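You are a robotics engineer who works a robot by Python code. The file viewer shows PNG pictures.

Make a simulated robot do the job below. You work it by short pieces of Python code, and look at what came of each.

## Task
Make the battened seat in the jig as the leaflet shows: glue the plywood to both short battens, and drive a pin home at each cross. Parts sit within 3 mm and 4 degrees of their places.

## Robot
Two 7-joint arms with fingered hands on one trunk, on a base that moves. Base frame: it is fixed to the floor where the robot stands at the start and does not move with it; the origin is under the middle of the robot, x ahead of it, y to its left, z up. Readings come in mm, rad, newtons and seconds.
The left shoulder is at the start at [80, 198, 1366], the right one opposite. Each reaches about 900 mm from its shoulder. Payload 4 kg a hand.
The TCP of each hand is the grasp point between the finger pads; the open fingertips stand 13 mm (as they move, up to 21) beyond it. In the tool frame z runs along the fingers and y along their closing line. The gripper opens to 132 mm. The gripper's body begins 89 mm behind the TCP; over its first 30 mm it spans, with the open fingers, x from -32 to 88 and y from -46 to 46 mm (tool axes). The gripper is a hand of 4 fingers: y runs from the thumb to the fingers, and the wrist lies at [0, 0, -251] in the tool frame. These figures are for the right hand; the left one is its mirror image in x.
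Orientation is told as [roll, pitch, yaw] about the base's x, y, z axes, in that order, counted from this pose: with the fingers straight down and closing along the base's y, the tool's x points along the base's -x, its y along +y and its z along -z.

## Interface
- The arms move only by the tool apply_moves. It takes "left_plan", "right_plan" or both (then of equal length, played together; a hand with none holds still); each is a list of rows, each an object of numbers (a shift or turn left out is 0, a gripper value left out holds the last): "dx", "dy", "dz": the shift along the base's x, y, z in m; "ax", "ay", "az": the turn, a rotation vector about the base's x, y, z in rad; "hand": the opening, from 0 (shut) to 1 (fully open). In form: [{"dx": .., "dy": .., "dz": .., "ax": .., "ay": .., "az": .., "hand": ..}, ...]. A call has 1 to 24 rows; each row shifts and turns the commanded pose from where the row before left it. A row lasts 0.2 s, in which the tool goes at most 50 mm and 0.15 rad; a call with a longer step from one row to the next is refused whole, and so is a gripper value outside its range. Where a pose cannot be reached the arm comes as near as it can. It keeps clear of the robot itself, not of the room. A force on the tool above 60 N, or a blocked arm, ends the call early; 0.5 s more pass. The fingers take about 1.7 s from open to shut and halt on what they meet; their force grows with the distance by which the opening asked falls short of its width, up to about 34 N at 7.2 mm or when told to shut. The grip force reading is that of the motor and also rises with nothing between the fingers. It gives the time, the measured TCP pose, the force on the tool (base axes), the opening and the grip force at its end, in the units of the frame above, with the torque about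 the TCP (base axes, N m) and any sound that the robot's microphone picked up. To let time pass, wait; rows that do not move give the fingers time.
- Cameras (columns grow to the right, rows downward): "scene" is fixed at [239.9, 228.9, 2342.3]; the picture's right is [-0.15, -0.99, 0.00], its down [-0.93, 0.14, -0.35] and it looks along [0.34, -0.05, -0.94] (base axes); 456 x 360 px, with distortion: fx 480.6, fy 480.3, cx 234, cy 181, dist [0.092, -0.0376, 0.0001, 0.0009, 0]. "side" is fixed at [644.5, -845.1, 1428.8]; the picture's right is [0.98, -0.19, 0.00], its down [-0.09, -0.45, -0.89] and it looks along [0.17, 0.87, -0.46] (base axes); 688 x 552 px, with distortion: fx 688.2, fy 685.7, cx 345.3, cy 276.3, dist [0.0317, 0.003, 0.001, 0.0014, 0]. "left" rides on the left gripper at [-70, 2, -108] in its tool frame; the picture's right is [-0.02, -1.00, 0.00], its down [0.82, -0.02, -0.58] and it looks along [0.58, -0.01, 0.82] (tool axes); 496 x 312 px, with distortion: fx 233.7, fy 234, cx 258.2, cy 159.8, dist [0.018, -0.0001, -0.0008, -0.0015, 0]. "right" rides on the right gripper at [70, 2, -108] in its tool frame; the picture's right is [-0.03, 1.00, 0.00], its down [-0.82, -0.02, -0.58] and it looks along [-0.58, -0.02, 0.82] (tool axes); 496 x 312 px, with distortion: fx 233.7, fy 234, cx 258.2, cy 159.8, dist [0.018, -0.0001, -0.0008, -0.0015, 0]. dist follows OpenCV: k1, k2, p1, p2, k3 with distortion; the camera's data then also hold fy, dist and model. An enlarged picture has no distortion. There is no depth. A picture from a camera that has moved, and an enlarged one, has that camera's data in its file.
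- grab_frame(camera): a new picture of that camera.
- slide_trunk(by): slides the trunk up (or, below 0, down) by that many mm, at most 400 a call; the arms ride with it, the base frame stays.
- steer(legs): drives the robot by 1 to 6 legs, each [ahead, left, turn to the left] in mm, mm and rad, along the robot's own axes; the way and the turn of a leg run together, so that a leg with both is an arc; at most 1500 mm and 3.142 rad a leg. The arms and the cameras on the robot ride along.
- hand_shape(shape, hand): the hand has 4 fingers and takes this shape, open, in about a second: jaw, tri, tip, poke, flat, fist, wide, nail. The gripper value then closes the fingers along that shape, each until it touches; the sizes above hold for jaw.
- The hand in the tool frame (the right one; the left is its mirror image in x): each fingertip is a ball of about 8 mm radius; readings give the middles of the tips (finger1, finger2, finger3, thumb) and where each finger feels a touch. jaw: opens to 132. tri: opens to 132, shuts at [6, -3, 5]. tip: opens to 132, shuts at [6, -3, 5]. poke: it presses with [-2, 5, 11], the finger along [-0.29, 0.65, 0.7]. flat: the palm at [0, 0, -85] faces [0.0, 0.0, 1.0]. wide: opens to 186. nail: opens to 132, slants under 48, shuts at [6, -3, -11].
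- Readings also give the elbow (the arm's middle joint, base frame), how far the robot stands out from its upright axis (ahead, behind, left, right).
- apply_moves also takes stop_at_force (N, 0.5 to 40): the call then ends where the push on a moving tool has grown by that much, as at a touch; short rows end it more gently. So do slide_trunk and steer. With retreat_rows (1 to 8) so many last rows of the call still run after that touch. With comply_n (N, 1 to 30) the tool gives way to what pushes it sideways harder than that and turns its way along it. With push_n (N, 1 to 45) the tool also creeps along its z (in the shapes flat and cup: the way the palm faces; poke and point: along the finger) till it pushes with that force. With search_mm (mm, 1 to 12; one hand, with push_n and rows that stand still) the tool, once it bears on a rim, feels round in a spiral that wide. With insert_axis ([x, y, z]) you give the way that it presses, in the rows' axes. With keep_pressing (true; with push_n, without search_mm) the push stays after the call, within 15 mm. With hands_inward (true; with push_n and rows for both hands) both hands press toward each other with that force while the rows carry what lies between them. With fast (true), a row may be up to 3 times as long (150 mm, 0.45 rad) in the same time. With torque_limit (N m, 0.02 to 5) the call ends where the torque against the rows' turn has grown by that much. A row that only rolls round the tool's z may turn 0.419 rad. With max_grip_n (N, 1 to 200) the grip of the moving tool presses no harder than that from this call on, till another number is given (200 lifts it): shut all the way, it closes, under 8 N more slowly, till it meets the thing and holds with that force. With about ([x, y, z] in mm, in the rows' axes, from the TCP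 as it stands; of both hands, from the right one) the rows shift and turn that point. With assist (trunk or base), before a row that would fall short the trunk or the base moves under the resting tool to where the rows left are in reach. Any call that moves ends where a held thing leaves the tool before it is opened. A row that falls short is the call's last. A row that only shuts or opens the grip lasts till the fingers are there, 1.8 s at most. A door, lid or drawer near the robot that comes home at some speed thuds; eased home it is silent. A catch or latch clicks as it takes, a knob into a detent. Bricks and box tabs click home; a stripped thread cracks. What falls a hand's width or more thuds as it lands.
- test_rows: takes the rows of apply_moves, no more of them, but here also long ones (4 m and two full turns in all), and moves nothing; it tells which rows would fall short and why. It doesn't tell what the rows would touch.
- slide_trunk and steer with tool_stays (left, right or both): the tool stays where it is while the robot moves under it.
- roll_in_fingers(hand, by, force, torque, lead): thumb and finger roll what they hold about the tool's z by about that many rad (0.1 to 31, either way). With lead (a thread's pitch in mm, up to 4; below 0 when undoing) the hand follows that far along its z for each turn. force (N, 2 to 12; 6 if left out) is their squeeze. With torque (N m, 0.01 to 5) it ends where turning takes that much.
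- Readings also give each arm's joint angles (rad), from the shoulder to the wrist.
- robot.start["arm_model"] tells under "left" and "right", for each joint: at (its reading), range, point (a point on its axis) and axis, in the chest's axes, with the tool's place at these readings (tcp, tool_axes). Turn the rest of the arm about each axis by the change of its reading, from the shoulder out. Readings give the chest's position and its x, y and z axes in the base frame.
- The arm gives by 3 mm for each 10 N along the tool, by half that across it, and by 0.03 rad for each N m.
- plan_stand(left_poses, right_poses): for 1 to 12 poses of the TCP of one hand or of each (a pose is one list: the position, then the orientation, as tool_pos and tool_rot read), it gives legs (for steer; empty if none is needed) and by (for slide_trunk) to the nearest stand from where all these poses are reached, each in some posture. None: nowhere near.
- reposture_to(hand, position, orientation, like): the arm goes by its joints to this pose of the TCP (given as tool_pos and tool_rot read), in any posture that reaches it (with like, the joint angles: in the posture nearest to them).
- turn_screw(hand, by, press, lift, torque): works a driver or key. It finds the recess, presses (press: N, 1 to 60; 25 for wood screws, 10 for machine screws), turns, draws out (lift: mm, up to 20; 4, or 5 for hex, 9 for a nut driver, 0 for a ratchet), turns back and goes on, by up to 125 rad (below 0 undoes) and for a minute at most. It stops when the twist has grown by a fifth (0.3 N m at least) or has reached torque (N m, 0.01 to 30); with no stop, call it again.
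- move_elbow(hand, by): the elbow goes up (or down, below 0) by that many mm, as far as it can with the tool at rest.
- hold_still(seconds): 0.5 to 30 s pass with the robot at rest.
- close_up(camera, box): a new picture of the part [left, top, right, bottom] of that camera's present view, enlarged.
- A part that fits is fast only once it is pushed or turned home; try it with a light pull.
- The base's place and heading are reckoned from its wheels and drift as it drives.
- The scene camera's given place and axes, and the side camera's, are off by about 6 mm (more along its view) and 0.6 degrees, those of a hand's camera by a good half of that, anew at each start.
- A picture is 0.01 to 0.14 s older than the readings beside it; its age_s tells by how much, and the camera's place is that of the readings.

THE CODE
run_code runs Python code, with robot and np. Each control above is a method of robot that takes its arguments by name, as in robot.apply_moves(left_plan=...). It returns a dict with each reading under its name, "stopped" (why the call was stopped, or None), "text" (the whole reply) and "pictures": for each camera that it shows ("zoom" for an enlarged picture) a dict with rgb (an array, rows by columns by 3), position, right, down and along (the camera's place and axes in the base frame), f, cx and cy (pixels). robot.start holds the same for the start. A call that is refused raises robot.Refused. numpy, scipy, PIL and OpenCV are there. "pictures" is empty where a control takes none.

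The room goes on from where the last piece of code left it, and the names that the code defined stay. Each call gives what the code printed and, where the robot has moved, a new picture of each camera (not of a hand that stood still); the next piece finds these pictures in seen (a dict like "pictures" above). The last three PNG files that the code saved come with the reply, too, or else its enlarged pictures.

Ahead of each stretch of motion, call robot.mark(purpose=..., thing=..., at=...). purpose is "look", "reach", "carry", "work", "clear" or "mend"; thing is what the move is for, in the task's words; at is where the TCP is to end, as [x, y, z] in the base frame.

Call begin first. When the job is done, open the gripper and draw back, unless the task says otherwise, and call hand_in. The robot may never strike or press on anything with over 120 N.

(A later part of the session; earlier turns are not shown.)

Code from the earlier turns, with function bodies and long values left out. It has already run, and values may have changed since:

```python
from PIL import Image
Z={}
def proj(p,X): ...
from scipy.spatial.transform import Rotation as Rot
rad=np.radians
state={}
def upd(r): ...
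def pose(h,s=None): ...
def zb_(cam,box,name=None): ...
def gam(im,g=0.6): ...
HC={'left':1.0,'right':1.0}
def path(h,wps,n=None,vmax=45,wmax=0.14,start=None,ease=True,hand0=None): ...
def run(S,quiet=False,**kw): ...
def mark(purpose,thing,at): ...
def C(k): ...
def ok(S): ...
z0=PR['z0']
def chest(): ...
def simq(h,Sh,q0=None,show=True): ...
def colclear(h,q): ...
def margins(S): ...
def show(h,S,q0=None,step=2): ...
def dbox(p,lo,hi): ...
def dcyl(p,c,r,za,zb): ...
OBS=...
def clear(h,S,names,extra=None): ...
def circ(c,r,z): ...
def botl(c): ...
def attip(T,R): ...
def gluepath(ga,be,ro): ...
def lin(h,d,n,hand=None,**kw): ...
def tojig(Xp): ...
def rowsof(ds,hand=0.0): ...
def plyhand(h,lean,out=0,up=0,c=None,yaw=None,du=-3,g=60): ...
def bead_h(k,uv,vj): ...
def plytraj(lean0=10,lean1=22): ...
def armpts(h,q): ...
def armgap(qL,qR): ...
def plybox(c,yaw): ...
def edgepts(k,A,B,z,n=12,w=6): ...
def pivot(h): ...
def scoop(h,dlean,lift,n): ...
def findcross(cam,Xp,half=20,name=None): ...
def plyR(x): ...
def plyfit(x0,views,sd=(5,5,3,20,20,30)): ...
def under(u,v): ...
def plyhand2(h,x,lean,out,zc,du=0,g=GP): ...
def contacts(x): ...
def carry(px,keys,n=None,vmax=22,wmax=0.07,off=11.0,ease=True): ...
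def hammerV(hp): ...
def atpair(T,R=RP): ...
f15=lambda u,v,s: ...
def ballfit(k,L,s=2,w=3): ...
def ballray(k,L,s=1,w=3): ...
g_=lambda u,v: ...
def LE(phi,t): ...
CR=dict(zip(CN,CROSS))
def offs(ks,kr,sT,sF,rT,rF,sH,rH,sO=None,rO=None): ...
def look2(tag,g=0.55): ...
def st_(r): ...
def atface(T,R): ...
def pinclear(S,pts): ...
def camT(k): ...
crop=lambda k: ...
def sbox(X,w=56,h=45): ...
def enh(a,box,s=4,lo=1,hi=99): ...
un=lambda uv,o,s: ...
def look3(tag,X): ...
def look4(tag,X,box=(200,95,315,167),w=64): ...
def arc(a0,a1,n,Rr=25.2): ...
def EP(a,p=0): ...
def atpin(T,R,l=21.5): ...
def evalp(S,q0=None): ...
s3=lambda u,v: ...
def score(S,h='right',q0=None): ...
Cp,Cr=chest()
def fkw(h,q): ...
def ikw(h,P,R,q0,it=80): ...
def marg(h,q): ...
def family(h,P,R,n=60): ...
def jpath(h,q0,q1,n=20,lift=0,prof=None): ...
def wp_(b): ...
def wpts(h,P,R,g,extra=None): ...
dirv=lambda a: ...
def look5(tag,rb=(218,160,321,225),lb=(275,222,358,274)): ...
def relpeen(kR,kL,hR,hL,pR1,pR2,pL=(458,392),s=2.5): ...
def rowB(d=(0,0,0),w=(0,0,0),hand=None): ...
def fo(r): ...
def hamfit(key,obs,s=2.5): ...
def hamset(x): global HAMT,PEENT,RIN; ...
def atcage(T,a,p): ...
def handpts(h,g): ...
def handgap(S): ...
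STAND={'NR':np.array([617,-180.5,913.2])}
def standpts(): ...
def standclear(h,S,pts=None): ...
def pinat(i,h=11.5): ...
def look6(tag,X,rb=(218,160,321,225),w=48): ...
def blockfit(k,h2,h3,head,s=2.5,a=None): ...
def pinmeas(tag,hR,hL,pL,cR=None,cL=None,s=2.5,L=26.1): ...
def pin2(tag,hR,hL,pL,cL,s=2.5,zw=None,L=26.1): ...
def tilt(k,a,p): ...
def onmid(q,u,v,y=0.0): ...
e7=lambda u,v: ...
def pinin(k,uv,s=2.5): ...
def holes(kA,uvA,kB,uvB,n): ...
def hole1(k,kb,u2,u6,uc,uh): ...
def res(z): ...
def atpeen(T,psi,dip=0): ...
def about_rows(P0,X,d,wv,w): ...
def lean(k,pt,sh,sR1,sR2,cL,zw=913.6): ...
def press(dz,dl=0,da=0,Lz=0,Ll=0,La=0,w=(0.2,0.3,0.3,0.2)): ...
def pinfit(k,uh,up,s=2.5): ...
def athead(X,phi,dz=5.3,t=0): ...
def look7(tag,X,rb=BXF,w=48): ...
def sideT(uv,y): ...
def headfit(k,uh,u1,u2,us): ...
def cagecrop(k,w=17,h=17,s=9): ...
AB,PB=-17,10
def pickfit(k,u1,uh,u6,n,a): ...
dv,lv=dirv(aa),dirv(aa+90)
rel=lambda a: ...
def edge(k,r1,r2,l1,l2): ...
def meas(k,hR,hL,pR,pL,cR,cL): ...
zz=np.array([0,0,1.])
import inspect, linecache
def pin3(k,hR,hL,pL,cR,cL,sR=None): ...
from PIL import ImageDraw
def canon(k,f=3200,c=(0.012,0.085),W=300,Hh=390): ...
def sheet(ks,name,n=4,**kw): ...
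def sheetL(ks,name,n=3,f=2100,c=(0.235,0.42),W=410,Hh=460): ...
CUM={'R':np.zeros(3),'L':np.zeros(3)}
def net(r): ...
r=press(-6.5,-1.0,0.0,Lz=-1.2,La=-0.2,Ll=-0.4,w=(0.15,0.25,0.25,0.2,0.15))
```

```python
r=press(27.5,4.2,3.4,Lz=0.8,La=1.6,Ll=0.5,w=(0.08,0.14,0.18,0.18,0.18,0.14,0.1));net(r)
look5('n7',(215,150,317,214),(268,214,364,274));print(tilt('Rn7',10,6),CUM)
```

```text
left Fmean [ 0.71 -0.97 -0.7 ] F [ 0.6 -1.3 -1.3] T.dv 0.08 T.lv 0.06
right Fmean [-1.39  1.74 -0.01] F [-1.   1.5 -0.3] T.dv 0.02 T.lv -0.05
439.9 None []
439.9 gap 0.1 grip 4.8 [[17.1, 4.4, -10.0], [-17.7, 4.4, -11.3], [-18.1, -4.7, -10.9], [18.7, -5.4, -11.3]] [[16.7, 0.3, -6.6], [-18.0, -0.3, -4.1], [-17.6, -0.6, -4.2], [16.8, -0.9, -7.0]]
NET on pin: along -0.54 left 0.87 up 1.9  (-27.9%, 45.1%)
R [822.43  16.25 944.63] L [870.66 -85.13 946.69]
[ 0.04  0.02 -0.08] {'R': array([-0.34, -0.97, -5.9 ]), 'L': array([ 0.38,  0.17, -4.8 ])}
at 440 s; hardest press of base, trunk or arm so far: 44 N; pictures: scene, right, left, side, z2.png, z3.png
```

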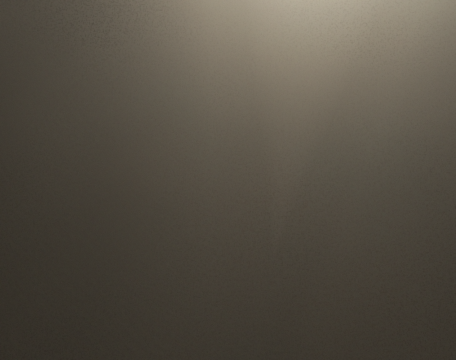

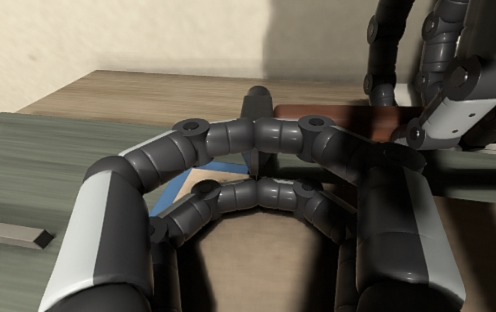

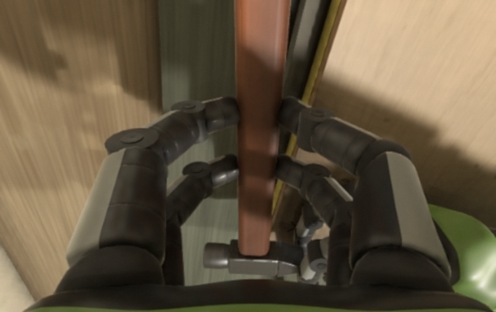

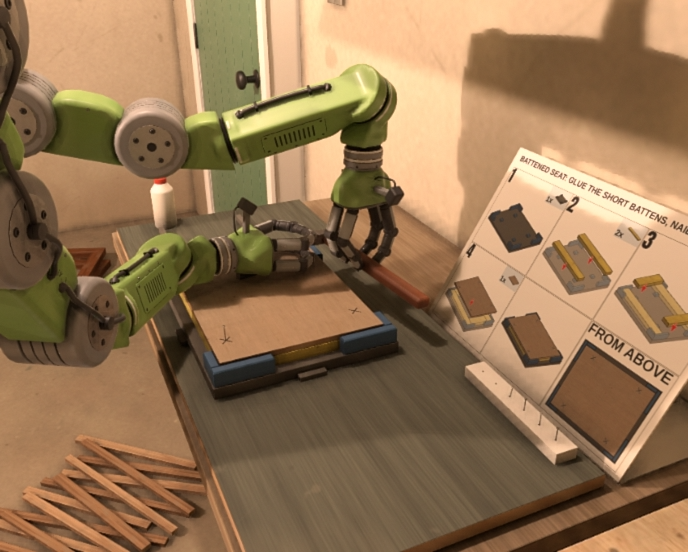

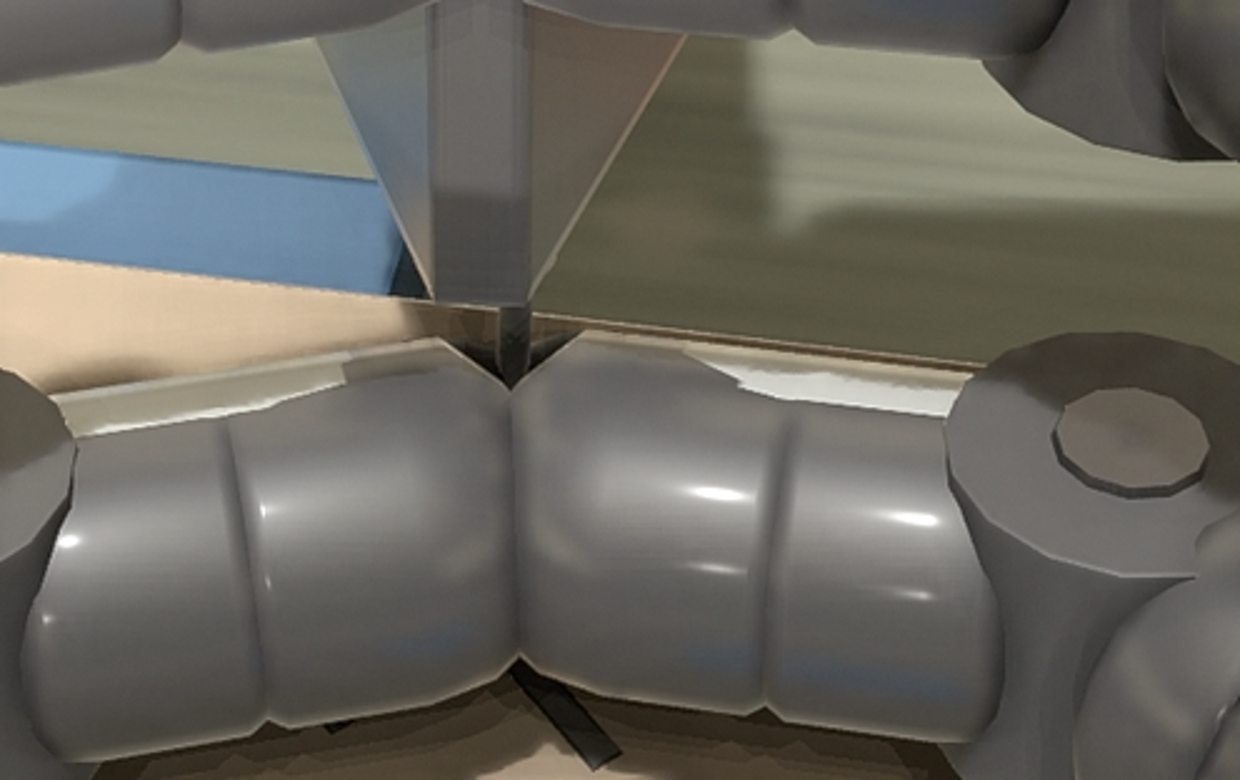

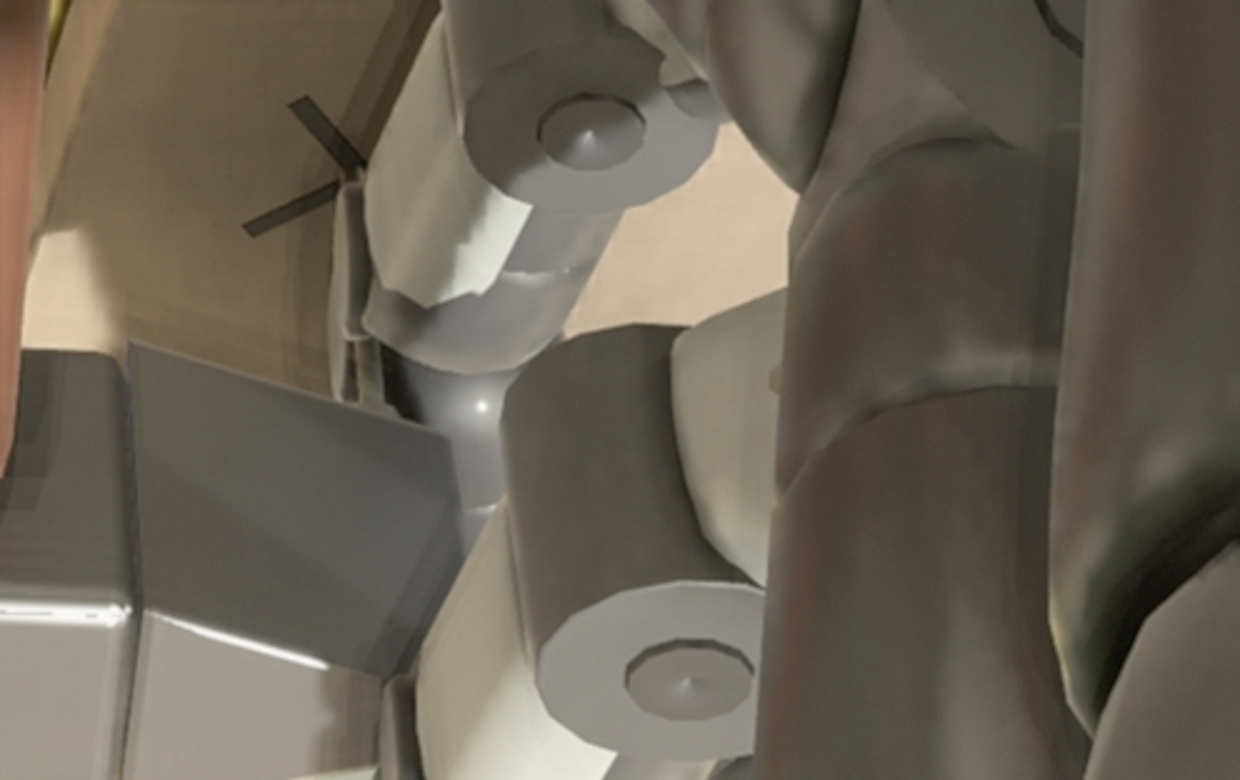

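```python
mark('clear','pin started at the far left cross',pose('right')[0]+(0,0,1))
r=upd(robot.apply_moves(right_plan=[rowB(0.2*zz,hand=6/132),rowB(0.6*zz+0.3*lv-0.3*dv,hand=12/132),rowB(0.6*zz),rowB(),rowB()]));fo(r);st_(r);net(r)
look5('n8',(215,150,317,214),(268,214,364,274))
```

```text
left Fmean [ 0.01  0.08 -0.54] F [ 0.2  0.1 -0.5] T.dv 0.07 T.lv 0.08
right Fmean [ 0.4  -0.12 -0.21] F [-0.5  0.2  0.4] T.dv -0.01 T.lv 0.00
441.7 None []
441.7 gap 10.6 grip 0.0 [[17.7, 14.0, -10.9], [-18.4, 14.1, -11.3], [-18.4, -14.5, -10.1], [18.4, -14.0, -10.8]] None
NET on pin: along 0.40 left -0.11 up 1.9  (21.0%, -5.9%)
R [822.23  16.75 946.9 ] L [871.26 -84.76 946.59]
at 442 s; hardest press of base, trunk or arm so far: 44 N; pictures: scene, right, side, z2.png, z3.png
```

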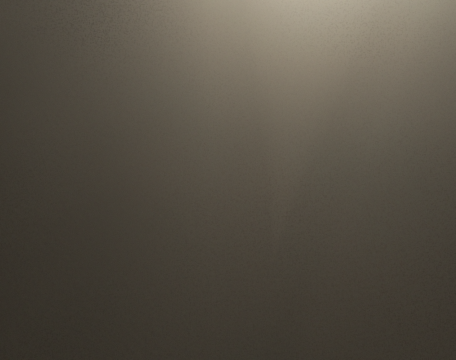

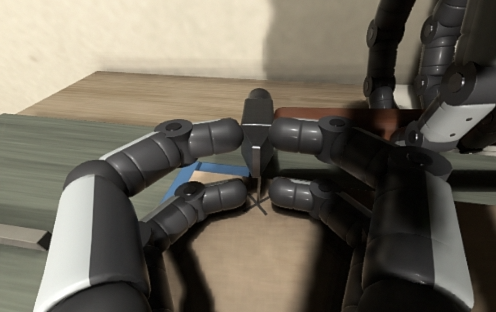

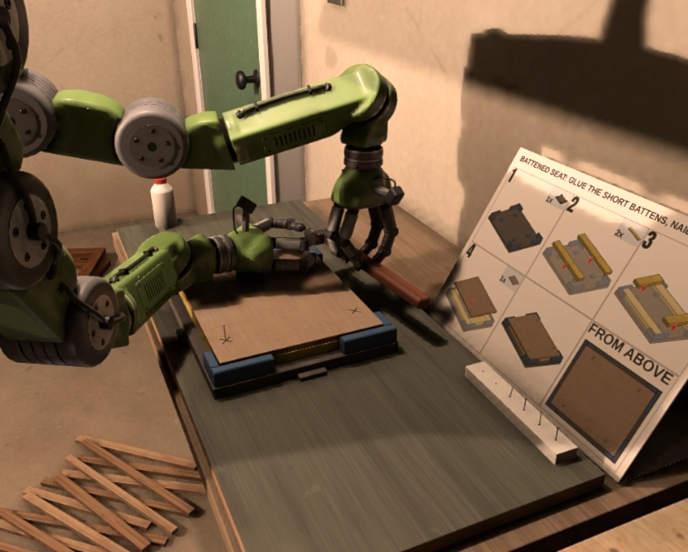

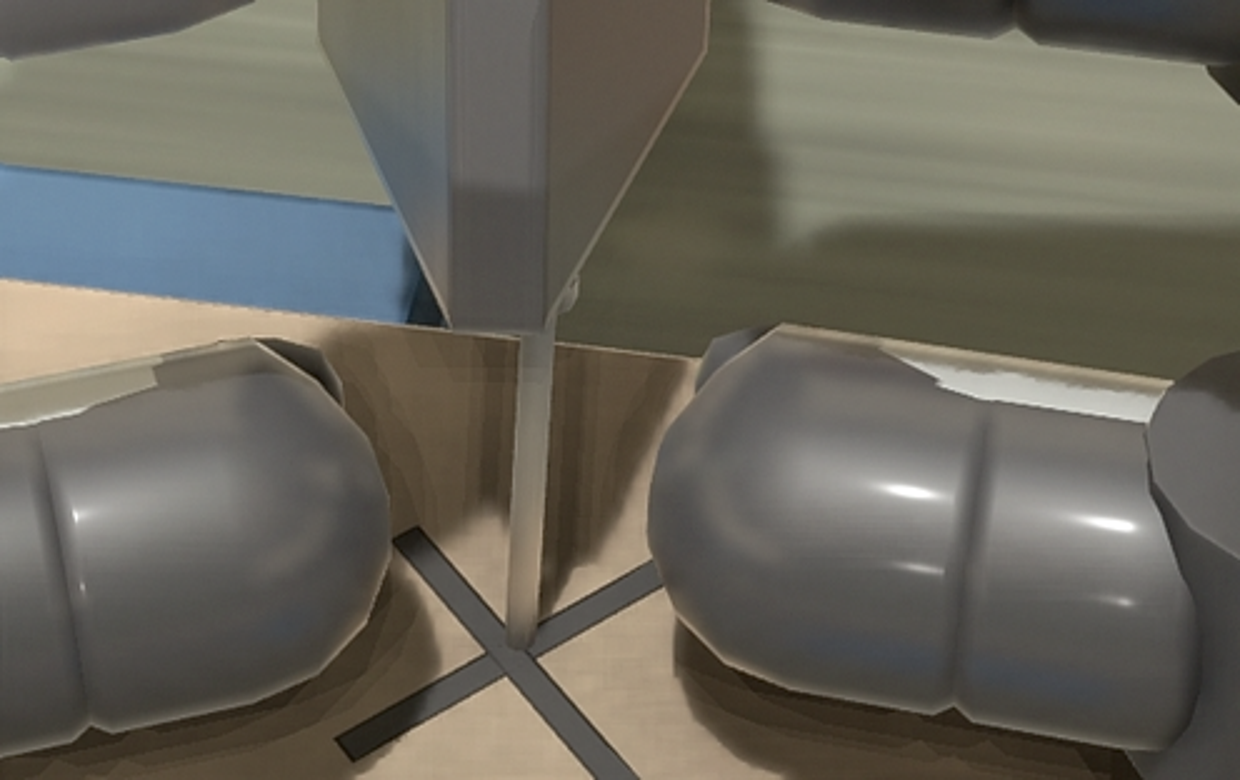

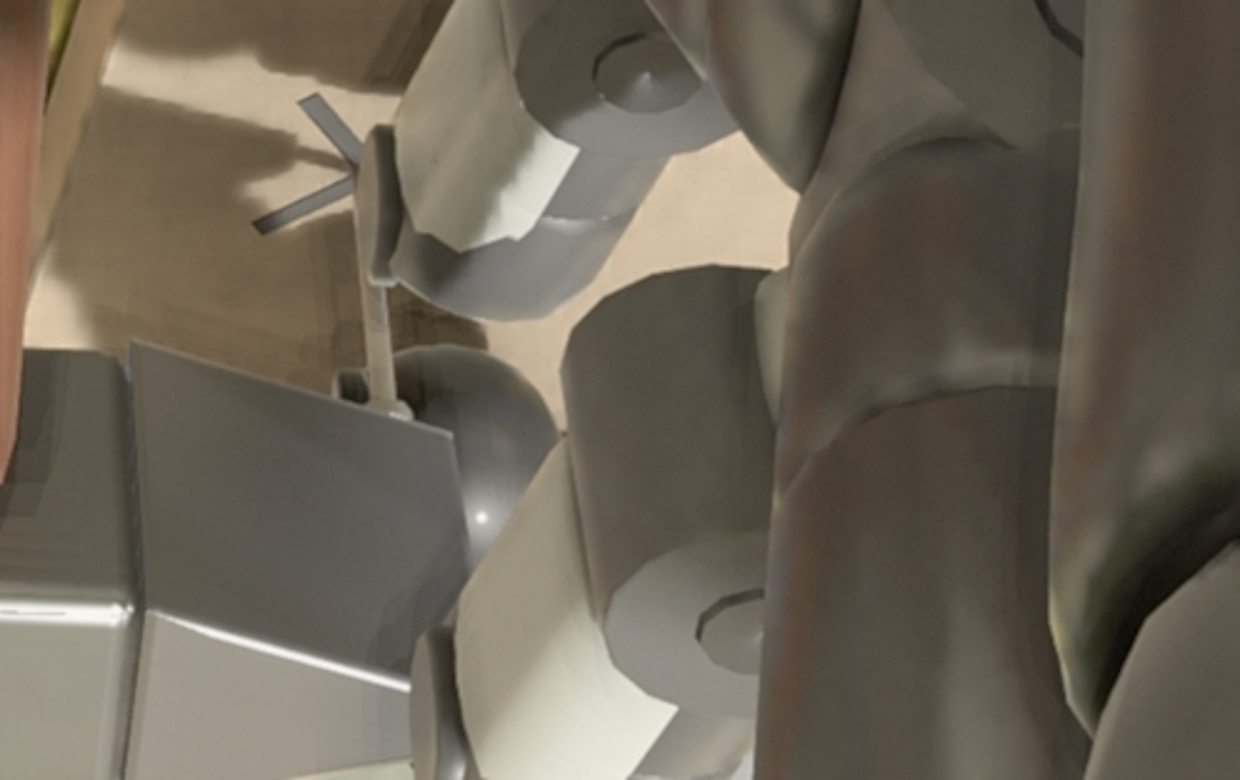

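```python
print(list(OBS))
lean('n8',(363,180),(382,398),(538,340),(521,640),(364,171))
```

```text
['bench', 'jig', 'bottle', 'frame', 'fences', 'leaflet', 'ply', 'top']
n8 lean along 6.9 left -3.8 deg | along if no side lean 6.3 point-cross [-0.02  0.96]
at 442 s; hardest press of base, trunk or arm so far: 44 N; pictures: none, as the robot has not moved
```

```python
STAND['FL']=np.array([814.6,16.0,913.2])
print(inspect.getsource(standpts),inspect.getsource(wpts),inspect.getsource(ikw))
x=hamfit('Lm0',{'eb':(430,393),'bb':(119,290),'bt':(126,565)})
print(np.round(PEENT,1),np.round(np.degrees(Rot.from_matrix(RIN).as_rotvec()),1))
def atpeen2(T,psi,roll):
    P,R=atpeen(T,psi);R=Rot.from_rotvec(dirv(psi+90)*rad(roll)).as_matrix()@R
    return np.array(T,float)-R@PEENT,R
qL0=np.array(state['left_joint angles']);qR0=np.array(state['right_joint angles'])
for name,angs in (('FR',(-20,-12,0,12,16,22)),('NL',(0,10,20,28,36))):
    c=np.array([CR[name][0],CR[name][1],913.2])
    for a in angs:
        p=6 if name=='FR' else 2
        PR,RR=atcage(c+(0,0,14.5),a,p-1.5)
        PL,RL=atpeen2(c+(0,0,23.5)-3*dirv(a),a,p-2)
        SL=path('left',[(pose('left')[0]+(0,0,30),None,None),(PL+(0,0,30),RL,None),(PL,RL,None)]);SR=path('right',[(PR+(0,0,30),RR,0),(PR,RR,0)])
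        QL=simq('left',SL,show=False);QR=simq('right',SR,show=False)
        _,e=ikw('left',PL,RL,QL[-1])
        print(name,a,'L',np.round(PL),'q',np.round(QL[-1],2).tolist(),'err %.3f'%e,'col',round(colclear('left',QL[-1])),'| R q',np.round(QR[-1],2).tolist(),'col',round(colclear('right',QR[-1])),'arms',round(armgap(QL[-1],QR[-1])))
        print('     pins R',standclear('right',[(PR,RR,0)]),'L',standclear('left',[(PL,RL,19/132)]),clear('left',[(PL,RL,19/132)],['top','leaflet','fences','bottle'],HAMT),clear('right',[(PR,RR,0)],['top','fences','bottle']),'hands',handgap({'left':[(PL,RL,19/132)],'right':[(PR,RR,0)]}))
```

```text
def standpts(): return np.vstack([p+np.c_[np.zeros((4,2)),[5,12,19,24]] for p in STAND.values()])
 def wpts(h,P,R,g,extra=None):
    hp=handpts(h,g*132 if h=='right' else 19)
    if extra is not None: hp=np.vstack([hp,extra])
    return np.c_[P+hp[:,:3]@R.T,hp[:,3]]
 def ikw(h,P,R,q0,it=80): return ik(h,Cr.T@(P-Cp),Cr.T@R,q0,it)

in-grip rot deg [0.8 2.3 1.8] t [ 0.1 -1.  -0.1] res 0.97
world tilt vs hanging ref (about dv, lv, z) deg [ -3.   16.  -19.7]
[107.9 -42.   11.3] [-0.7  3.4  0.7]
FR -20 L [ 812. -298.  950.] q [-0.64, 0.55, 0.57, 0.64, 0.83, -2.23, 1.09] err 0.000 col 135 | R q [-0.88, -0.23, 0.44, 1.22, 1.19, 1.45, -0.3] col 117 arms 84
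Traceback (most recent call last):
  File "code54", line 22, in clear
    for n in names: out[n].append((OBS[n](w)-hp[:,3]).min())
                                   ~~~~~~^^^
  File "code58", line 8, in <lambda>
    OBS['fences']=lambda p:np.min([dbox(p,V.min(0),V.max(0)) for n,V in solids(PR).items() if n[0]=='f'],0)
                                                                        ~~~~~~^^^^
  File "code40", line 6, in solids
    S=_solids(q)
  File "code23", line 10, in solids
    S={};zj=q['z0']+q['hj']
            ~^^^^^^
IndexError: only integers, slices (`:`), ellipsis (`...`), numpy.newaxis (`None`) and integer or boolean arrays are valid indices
at 442 s; hardest press of base, trunk or arm so far: 44 N; pictures: none, as the robot has not moved
```

```python
OBS['fences']=lambda p:dbox(p,(580,-248,z0),(851,82,912.5))
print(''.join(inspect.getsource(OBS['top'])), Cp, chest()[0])
def cmp_(name,angs,p):
    c=np.array([CR[name][0],CR[name][1],913.2])
    for a in angs:
        Pr_,Rr_=atcage(c+(0,0,14.5),a,p-1.5)
        Pl_,Rl_=atpeen2(c+(0,0,23.5)-3*dirv(a),a,p-2)
        SL=path('left',[(pose('left')[0]+(0,0,30),None,None),(Pl_+(0,0,30),Rl_,None),(Pl_,Rl_,None)]);SR=path('right',[(Pr_+(0,0,30),Rr_,0),(Pr_,Rr_,0)])
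        QL=simq('left',SL,show=False);QR=simq('right',SR,show=False)
        _,e=ikw('left',Pl_,Rl_,QL[-1])
        print(name,a,'L',np.round(Pl_),'q',np.round(QL[-1],2).tolist(),'err %.3f'%e,'col',round(colclear('left',QL[-1])),'| R q',np.round(QR[-1],2).tolist(),'col',round(colclear('right',QR[-1])),'arms',round(armgap(QL[-1],QR[-1])))
        print('     pins R',standclear('right',[(Pr_,Rr_,0)]),'L',standclear('left',[(Pl_,Rl_,19/132)]),clear('left',[(Pl_,Rl_,19/132)],['top','leaflet','fences','bottle'],HAMT),clear('right',[(Pr_,Rr_,0)],['top','fences','bottle']),'hands',handgap({'left':[(Pl_,Rl_,19/132)],'right':[(Pr_,Rr_,0)]}))
cmp_('FR',(-20,-14,0,12,16,22,30),6);cmp_('NL',(0,10,20,28,36),2)
```

```text
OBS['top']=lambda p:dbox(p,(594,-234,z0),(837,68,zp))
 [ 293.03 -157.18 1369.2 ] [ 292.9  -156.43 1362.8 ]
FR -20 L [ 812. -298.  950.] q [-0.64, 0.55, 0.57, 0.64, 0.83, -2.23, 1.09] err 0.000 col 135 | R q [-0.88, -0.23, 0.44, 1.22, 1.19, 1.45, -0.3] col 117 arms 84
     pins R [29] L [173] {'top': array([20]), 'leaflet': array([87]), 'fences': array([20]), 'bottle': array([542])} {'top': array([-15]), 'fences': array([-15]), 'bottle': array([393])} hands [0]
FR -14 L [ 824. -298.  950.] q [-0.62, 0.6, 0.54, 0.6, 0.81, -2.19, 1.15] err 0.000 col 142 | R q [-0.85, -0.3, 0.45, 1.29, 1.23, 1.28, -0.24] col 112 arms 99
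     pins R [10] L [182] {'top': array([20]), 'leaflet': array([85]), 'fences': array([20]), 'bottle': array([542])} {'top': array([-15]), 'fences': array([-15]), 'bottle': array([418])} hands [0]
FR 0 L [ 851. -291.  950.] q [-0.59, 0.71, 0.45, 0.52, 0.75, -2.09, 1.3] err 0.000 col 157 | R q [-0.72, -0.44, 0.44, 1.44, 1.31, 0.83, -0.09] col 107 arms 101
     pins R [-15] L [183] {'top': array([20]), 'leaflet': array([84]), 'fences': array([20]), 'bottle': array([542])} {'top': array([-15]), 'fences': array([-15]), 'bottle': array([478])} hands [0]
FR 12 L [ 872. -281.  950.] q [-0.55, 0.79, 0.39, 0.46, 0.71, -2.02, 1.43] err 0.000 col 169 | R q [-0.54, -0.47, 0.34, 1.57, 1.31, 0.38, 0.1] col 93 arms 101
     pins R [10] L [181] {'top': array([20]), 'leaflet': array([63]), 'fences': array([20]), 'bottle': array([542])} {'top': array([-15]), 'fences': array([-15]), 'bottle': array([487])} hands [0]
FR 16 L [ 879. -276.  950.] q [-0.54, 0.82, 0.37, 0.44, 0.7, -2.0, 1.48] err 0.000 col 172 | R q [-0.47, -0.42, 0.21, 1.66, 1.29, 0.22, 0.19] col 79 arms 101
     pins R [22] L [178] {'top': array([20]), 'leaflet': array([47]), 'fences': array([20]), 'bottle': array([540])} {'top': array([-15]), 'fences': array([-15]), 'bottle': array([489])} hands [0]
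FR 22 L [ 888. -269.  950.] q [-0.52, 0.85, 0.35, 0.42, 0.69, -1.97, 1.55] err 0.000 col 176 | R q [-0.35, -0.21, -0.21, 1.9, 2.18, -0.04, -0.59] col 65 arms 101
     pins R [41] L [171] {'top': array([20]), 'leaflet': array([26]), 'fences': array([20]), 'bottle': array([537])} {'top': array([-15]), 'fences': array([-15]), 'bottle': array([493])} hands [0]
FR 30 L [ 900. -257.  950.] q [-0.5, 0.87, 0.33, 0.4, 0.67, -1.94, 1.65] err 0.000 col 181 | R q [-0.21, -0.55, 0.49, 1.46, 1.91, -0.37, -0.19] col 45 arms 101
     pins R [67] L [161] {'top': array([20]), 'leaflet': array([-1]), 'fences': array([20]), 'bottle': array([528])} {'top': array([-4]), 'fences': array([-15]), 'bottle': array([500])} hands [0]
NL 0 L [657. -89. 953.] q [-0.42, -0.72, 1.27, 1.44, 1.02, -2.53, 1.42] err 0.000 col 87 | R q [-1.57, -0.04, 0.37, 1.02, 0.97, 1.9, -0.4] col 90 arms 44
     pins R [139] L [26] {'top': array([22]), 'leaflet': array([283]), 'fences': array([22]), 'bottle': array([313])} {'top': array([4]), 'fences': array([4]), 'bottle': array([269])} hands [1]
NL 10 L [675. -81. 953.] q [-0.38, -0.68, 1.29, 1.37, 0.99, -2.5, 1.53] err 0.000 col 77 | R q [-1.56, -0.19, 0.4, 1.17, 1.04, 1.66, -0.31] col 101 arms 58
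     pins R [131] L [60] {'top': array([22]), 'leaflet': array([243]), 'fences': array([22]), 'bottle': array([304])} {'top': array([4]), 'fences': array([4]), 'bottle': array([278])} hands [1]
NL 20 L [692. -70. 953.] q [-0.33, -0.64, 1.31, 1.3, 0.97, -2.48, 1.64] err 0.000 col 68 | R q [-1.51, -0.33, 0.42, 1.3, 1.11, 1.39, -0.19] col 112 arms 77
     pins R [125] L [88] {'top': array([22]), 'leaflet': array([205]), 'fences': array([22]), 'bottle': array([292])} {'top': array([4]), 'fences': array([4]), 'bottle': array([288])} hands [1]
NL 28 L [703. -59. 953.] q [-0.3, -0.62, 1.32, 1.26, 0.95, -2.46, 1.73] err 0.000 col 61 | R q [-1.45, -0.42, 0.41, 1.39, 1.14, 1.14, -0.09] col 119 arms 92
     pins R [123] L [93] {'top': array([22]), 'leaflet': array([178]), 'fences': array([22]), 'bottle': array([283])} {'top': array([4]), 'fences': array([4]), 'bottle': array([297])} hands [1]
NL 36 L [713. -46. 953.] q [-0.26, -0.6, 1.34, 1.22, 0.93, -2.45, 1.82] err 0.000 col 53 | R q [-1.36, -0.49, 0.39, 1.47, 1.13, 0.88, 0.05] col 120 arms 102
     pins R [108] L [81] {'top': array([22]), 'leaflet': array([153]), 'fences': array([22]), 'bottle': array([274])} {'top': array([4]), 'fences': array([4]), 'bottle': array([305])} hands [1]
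at 442 s; hardest press of base, trunk or arm so far: 44 N; pictures: none, as the robot has not moved
```

```python
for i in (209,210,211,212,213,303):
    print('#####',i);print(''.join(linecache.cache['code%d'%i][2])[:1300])
A,B=holes('Rl1',(509,445),'Rl1b',(946,421),5);print(A,B,AB)
HOLE=[A+(B-A)*i/5 for i in range(6)];print(np.round(HOLE,1))
for k in ('Rl0','Rl1','Rl3'): print(k,np.round(C(k)['toolf'][0],1),np.round(Z[k]['tool'][0],1))
Z['sn8']=zb_('side',sbox(HOLE[3]+(0,0,5),100,80));im=Image.fromarray(gam(Z['sn8']['rgb'],0.9)).resize((1376,1104),Image.BICUBIC);d=ImageDraw.Draw(im)
for h_ in HOLE:
    for z_ in (0,16.1):
        u,v=(proj(C('sn8'),h_+(0,0,z_-0.7))+0.5)*2-0.5;d.ellipse([u-3,v-3,u+3,v+3],outline=(255,0,0))
im.save('z1.png')
```

```text
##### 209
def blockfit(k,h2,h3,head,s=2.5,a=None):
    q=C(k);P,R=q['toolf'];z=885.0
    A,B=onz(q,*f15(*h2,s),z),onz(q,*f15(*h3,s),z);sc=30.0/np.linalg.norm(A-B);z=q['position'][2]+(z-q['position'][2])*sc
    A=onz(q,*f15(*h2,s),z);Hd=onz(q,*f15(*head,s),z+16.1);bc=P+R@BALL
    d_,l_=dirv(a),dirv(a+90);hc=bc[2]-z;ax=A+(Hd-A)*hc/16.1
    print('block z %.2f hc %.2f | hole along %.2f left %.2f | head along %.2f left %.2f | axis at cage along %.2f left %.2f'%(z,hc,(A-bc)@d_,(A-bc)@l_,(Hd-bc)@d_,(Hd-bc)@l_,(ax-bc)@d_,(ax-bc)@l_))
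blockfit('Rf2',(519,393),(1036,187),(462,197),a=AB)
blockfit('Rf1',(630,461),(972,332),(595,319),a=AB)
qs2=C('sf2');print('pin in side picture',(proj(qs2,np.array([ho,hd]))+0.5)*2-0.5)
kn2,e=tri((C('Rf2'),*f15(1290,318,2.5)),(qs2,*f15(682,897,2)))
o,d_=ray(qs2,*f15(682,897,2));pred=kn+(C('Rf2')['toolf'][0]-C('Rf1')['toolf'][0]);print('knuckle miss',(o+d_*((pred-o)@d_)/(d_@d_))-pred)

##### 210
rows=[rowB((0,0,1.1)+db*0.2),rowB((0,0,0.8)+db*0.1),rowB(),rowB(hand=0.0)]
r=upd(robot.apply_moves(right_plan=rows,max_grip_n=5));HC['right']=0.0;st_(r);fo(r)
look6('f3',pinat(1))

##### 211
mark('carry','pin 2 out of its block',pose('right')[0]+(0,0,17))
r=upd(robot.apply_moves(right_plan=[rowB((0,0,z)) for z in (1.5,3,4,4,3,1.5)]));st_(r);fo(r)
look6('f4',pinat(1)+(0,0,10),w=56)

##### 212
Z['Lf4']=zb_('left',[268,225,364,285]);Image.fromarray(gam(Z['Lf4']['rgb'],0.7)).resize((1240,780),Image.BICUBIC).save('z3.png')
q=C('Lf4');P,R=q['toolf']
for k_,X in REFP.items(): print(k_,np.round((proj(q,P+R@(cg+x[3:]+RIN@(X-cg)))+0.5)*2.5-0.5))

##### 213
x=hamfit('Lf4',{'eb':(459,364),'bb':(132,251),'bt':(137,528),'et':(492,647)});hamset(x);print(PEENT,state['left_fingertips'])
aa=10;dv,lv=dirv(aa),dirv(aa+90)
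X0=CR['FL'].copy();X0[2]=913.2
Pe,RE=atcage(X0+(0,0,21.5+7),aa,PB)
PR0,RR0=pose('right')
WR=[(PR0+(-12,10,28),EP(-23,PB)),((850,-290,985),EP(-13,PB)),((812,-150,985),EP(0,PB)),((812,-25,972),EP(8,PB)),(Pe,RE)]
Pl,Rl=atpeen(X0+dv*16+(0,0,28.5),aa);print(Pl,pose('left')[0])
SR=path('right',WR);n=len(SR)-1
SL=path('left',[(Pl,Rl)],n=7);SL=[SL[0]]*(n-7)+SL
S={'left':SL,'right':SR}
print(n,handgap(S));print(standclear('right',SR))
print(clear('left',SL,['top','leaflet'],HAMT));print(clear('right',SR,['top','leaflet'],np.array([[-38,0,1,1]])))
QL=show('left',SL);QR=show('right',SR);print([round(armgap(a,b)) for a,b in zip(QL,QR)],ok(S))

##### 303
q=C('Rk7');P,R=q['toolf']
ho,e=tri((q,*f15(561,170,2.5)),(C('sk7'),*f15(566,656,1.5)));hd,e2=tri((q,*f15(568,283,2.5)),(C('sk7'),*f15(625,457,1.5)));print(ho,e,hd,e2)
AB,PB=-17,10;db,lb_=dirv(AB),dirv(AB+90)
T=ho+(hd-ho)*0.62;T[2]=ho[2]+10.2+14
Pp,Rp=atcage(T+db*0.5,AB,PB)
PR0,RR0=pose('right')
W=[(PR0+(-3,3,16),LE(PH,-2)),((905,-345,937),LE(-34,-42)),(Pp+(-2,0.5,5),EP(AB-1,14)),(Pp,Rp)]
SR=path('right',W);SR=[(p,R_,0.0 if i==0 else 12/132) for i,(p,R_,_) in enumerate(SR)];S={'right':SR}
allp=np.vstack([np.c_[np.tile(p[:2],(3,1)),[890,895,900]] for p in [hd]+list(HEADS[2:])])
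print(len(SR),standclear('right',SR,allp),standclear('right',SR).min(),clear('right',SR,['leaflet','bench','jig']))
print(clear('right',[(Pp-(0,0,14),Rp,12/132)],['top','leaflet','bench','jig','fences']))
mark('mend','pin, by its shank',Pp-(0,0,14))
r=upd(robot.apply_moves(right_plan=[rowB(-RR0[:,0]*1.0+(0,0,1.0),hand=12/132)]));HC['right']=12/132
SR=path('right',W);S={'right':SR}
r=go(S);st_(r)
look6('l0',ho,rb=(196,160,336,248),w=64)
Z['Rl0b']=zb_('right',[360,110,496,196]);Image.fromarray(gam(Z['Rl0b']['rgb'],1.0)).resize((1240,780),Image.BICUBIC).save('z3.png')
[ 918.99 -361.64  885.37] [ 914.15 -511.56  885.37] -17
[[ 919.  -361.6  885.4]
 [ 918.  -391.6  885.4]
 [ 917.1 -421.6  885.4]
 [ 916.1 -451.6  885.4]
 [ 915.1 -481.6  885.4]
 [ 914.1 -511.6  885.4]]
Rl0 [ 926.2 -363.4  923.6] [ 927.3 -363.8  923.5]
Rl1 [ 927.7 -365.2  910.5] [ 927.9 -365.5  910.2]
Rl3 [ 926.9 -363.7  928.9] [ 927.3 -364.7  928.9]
at 442 s; hardest press of base, trunk or arm so far: 44 N; pictures: z1.png
```

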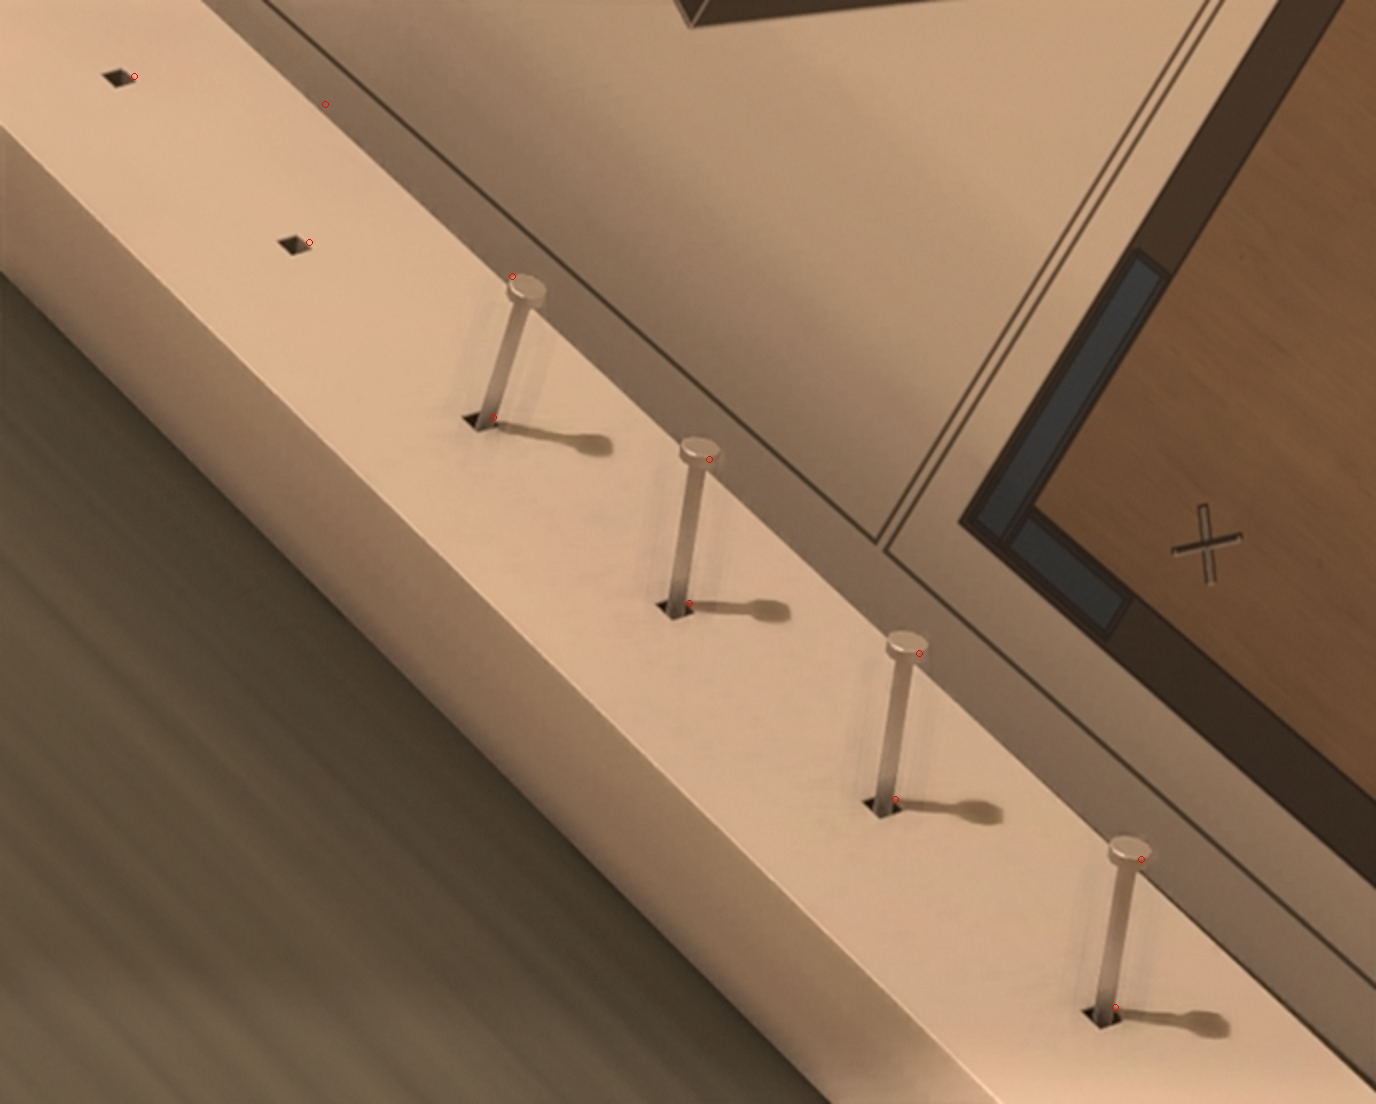

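```python
AB,PB=-17,10;db,lb_=dirv(AB),dirv(AB+90)
T3=HOLE[2]+np.array([1.7,-0.4,-0.7+10.2+14])
Pp,Rp=atcage(T3+db*0.5,AB,PB)
PR0,RR0=pose('right');PL0,RL0=pose('left')
WR=[(PR0-dv*22+(0,0,6),EP(10,7)),((788,-50,974),EP(3,10)),((790,-160,980),EP(-7,10)),((835,-295,980),EP(-15,10)),(Pp+(-22,9,16),EP(AB,PB)),(Pp,Rp)]
SR=path('right',WR,hand0=12/132);n=len(SR)-1
SL=[(PL0,RL0,HC['left'])]+[(PL0+dv*a_+(0,0,z_),RL0,HC['left']) for a_,z_ in((0,2),(0,5),(3,8),(9,10),(14,11),(16,11))]
SR=[SR[0]]+SR;n+=1
SL=SL+[SL[-1]]*(n+1-len(SL));S={'left':SL,'right':SR}
blk=np.vstack([np.c_[np.tile(p[:2],(3,1)),[890,895,900]] for p in HOLE[2:]])
print(n,HC,'gap',handgap(S));print('pins',standclear('right',SR),standclear('right',SR,blk))
print(clear('right',SR,['top','leaflet','fences']))
QL=show('left',SL);QR=show('right',SR);print([round(armgap(a,b)) for a,b in zip(QL,QR)],margins(S),ok(S))
print(np.round([s[0] for s in SR]))
```

```text
15 {'left': np.float64(0.0), 'right': np.float64(0.0)} gap [ 0  2 12 28 30 35 41 51 63 76 64 67 73 88 96 98]
pins [  2   2  16  34  55  74  56  41  39  41  47  65  88 112 126 132] [387 387 391 376 347 317 287 256 219 182 147 112  78  42  17   5]
{'top': array([-11, -11,  -5,  13,  25,  29,  31,  31,  31,  31,  44,  54,  63,  73,  76,  75]), 'leaflet': array([944, 944, 944, 944, 214, 193, 190, 187, 175, 160, 143, 126, 104,  75,  50,  35]), 'fences': array([-10, -10,  -4,  14,  26,  29,  31,  31,  31,  31,  37,  47,  56,  62,  64,  63])}
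left end [-0.21, 0.39, 0.75, 0.67, 0.92, -2.34, 1.24] min [-0.22, 0.31, 0.75, 0.67, 0.92, -2.36, 1.24] max [-0.21, 0.39, 0.81, 0.72, 0.93, -2.34, 1.27] err 0.0
   [132, 131, 139, 145, 145, 145, 145, 145]
right end [-0.01, -0.26, 0.41, 1.29, 1.68, 0.36, -0.25] min [-1.06, -0.57, 0.38, 1.07, 1.33, 0.36, -0.48] max [-0.01, -0.02, 0.6, 1.56, 1.78, 1.23, -0.17] err 0.0
   [117, 117, 107, 105, 100, 91, 41, 43]
left end [-0.21, 0.39, 0.75, 0.67, 0.92, -2.34, 1.24] min [-0.22, 0.31, 0.75, 0.67, 0.92, -2.36, 1.24] max [-0.21, 0.39, 0.81, 0.72, 0.93, -2.34, 1.27] err 0.0
  column clearance 131
right end [-0.01, -0.26, 0.41, 1.29, 1.68, 0.36, -0.25] min [-1.06, -0.57, 0.38, 1.07, 1.33, 0.36, -0.48] max [-0.01, -0.02, 0.6, 1.56, 1.78, 1.23, -0.17] err 0.0
  column clearance 30
[67, 68, 64, 50, 48, 59, 72, 88, 107, 127, 151, 181, 207, 232, 241, 243] True True
[[ 822.   16.  946.]
 [ 822.   16.  946.]
 [ 804.   14.  951.]
 [ 791.  -14.  965.]
 [ 788.  -55.  975.]
 [ 788.  -97.  978.]
 [ 789. -139.  980.]
 [ 792. -181.  980.]
 [ 804. -222.  980.]
 [ 820. -261.  980.]
 [ 837. -299.  980.]
 [ 853. -338.  975.]
 [ 871. -375.  964.]
 [ 893. -406.  948.]
 [ 915. -420.  933.]
 [ 926. -424.  925.]]
at 442 s; hardest press of base, trunk or arm so far: 44 N; pictures: scene, side
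```

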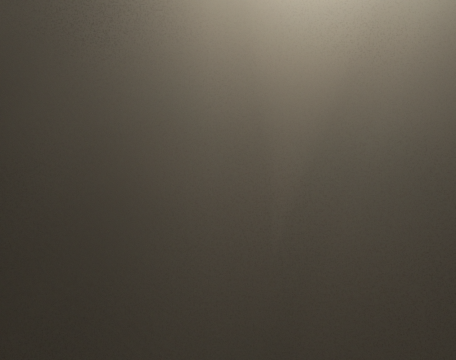

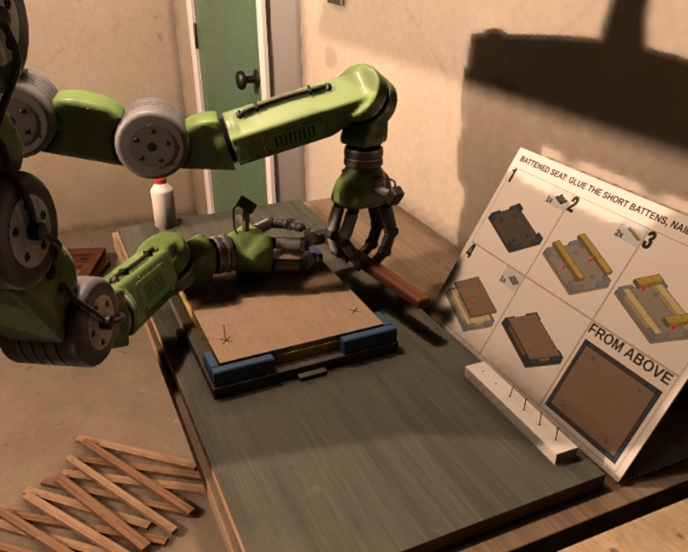

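```python
mark('reach','third pin, by its shank',Pp-(0,0,14))
r=run(S);st_(r)
def lookpick(tag,rb=(196,160,336,248),bb=(330,110,466,196)):
    Z['R'+tag]=zb_('right',list(rb));Image.fromarray(gam(Z['R'+tag]['rgb'],0.9)).resize((1240,780),Image.BICUBIC).save('z2.png')
    Z['R'+tag+'b']=zb_('right',list(bb));Image.fromarray(gam(Z['R'+tag+'b']['rgb'],1.0)).resize((1240,780),Image.BICUBIC).save('z3.png')
lookpick('o0')
Z['Lo0']=zb_('left',[268,195,364,275]);Image.fromarray(gam(Z['Lo0']['rgb'],0.8)).resize((1240,780),Image.BICUBIC).save('z1.png')
```

```text
t 445.8 stopped None
left [886.74 -82.07 958.5 ] rpy [ -2.41  -2.52 -81.16] F [-0.63  0.36 -2.5 ] T [-0.16, -0.04, -0.01] gap 19.7 grip 34.4 q [-0.208, 0.377, 0.766, 0.677, 0.918, -2.33, 1.237]
right [ 927.96 -423.47  924.7 ] rpy [  0.17  80.21 163.38] F [0.36 0.22 0.6 ] T [-0.03, -0.0, 0.0] gap 10.7 grip 0.0 q [-0.009, -0.262, 0.426, 1.286, 1.665, 0.351, -0.227]
  > left_touch: [[-18.2, 12.0, 4.5], [18.5, 12.6, 3.3], [17.9, -11.9, 5.4], [-18.8, -12.4, 4.4]]
  > left joints allow a turn about the tool's z of: [4.363, -1.92]
  > right joints allow a turn about the tool's z of: [3.316, -3.84]
  > hardest press of base, trunk or arm so far: 44 N
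  > stops so far: 3
445.8 gap 10.7 grip 0.0 [[17.7, 14.0, -10.9], [-18.4, 14.1, -11.3], [-18.4, -14.5, -10.1], [18.4, -14.0, -10.8]] None
at 446 s; hardest press of base, trunk or arm so far: 44 N; pictures: scene, right, left, side, z2.png, z3.png, z1.png
```

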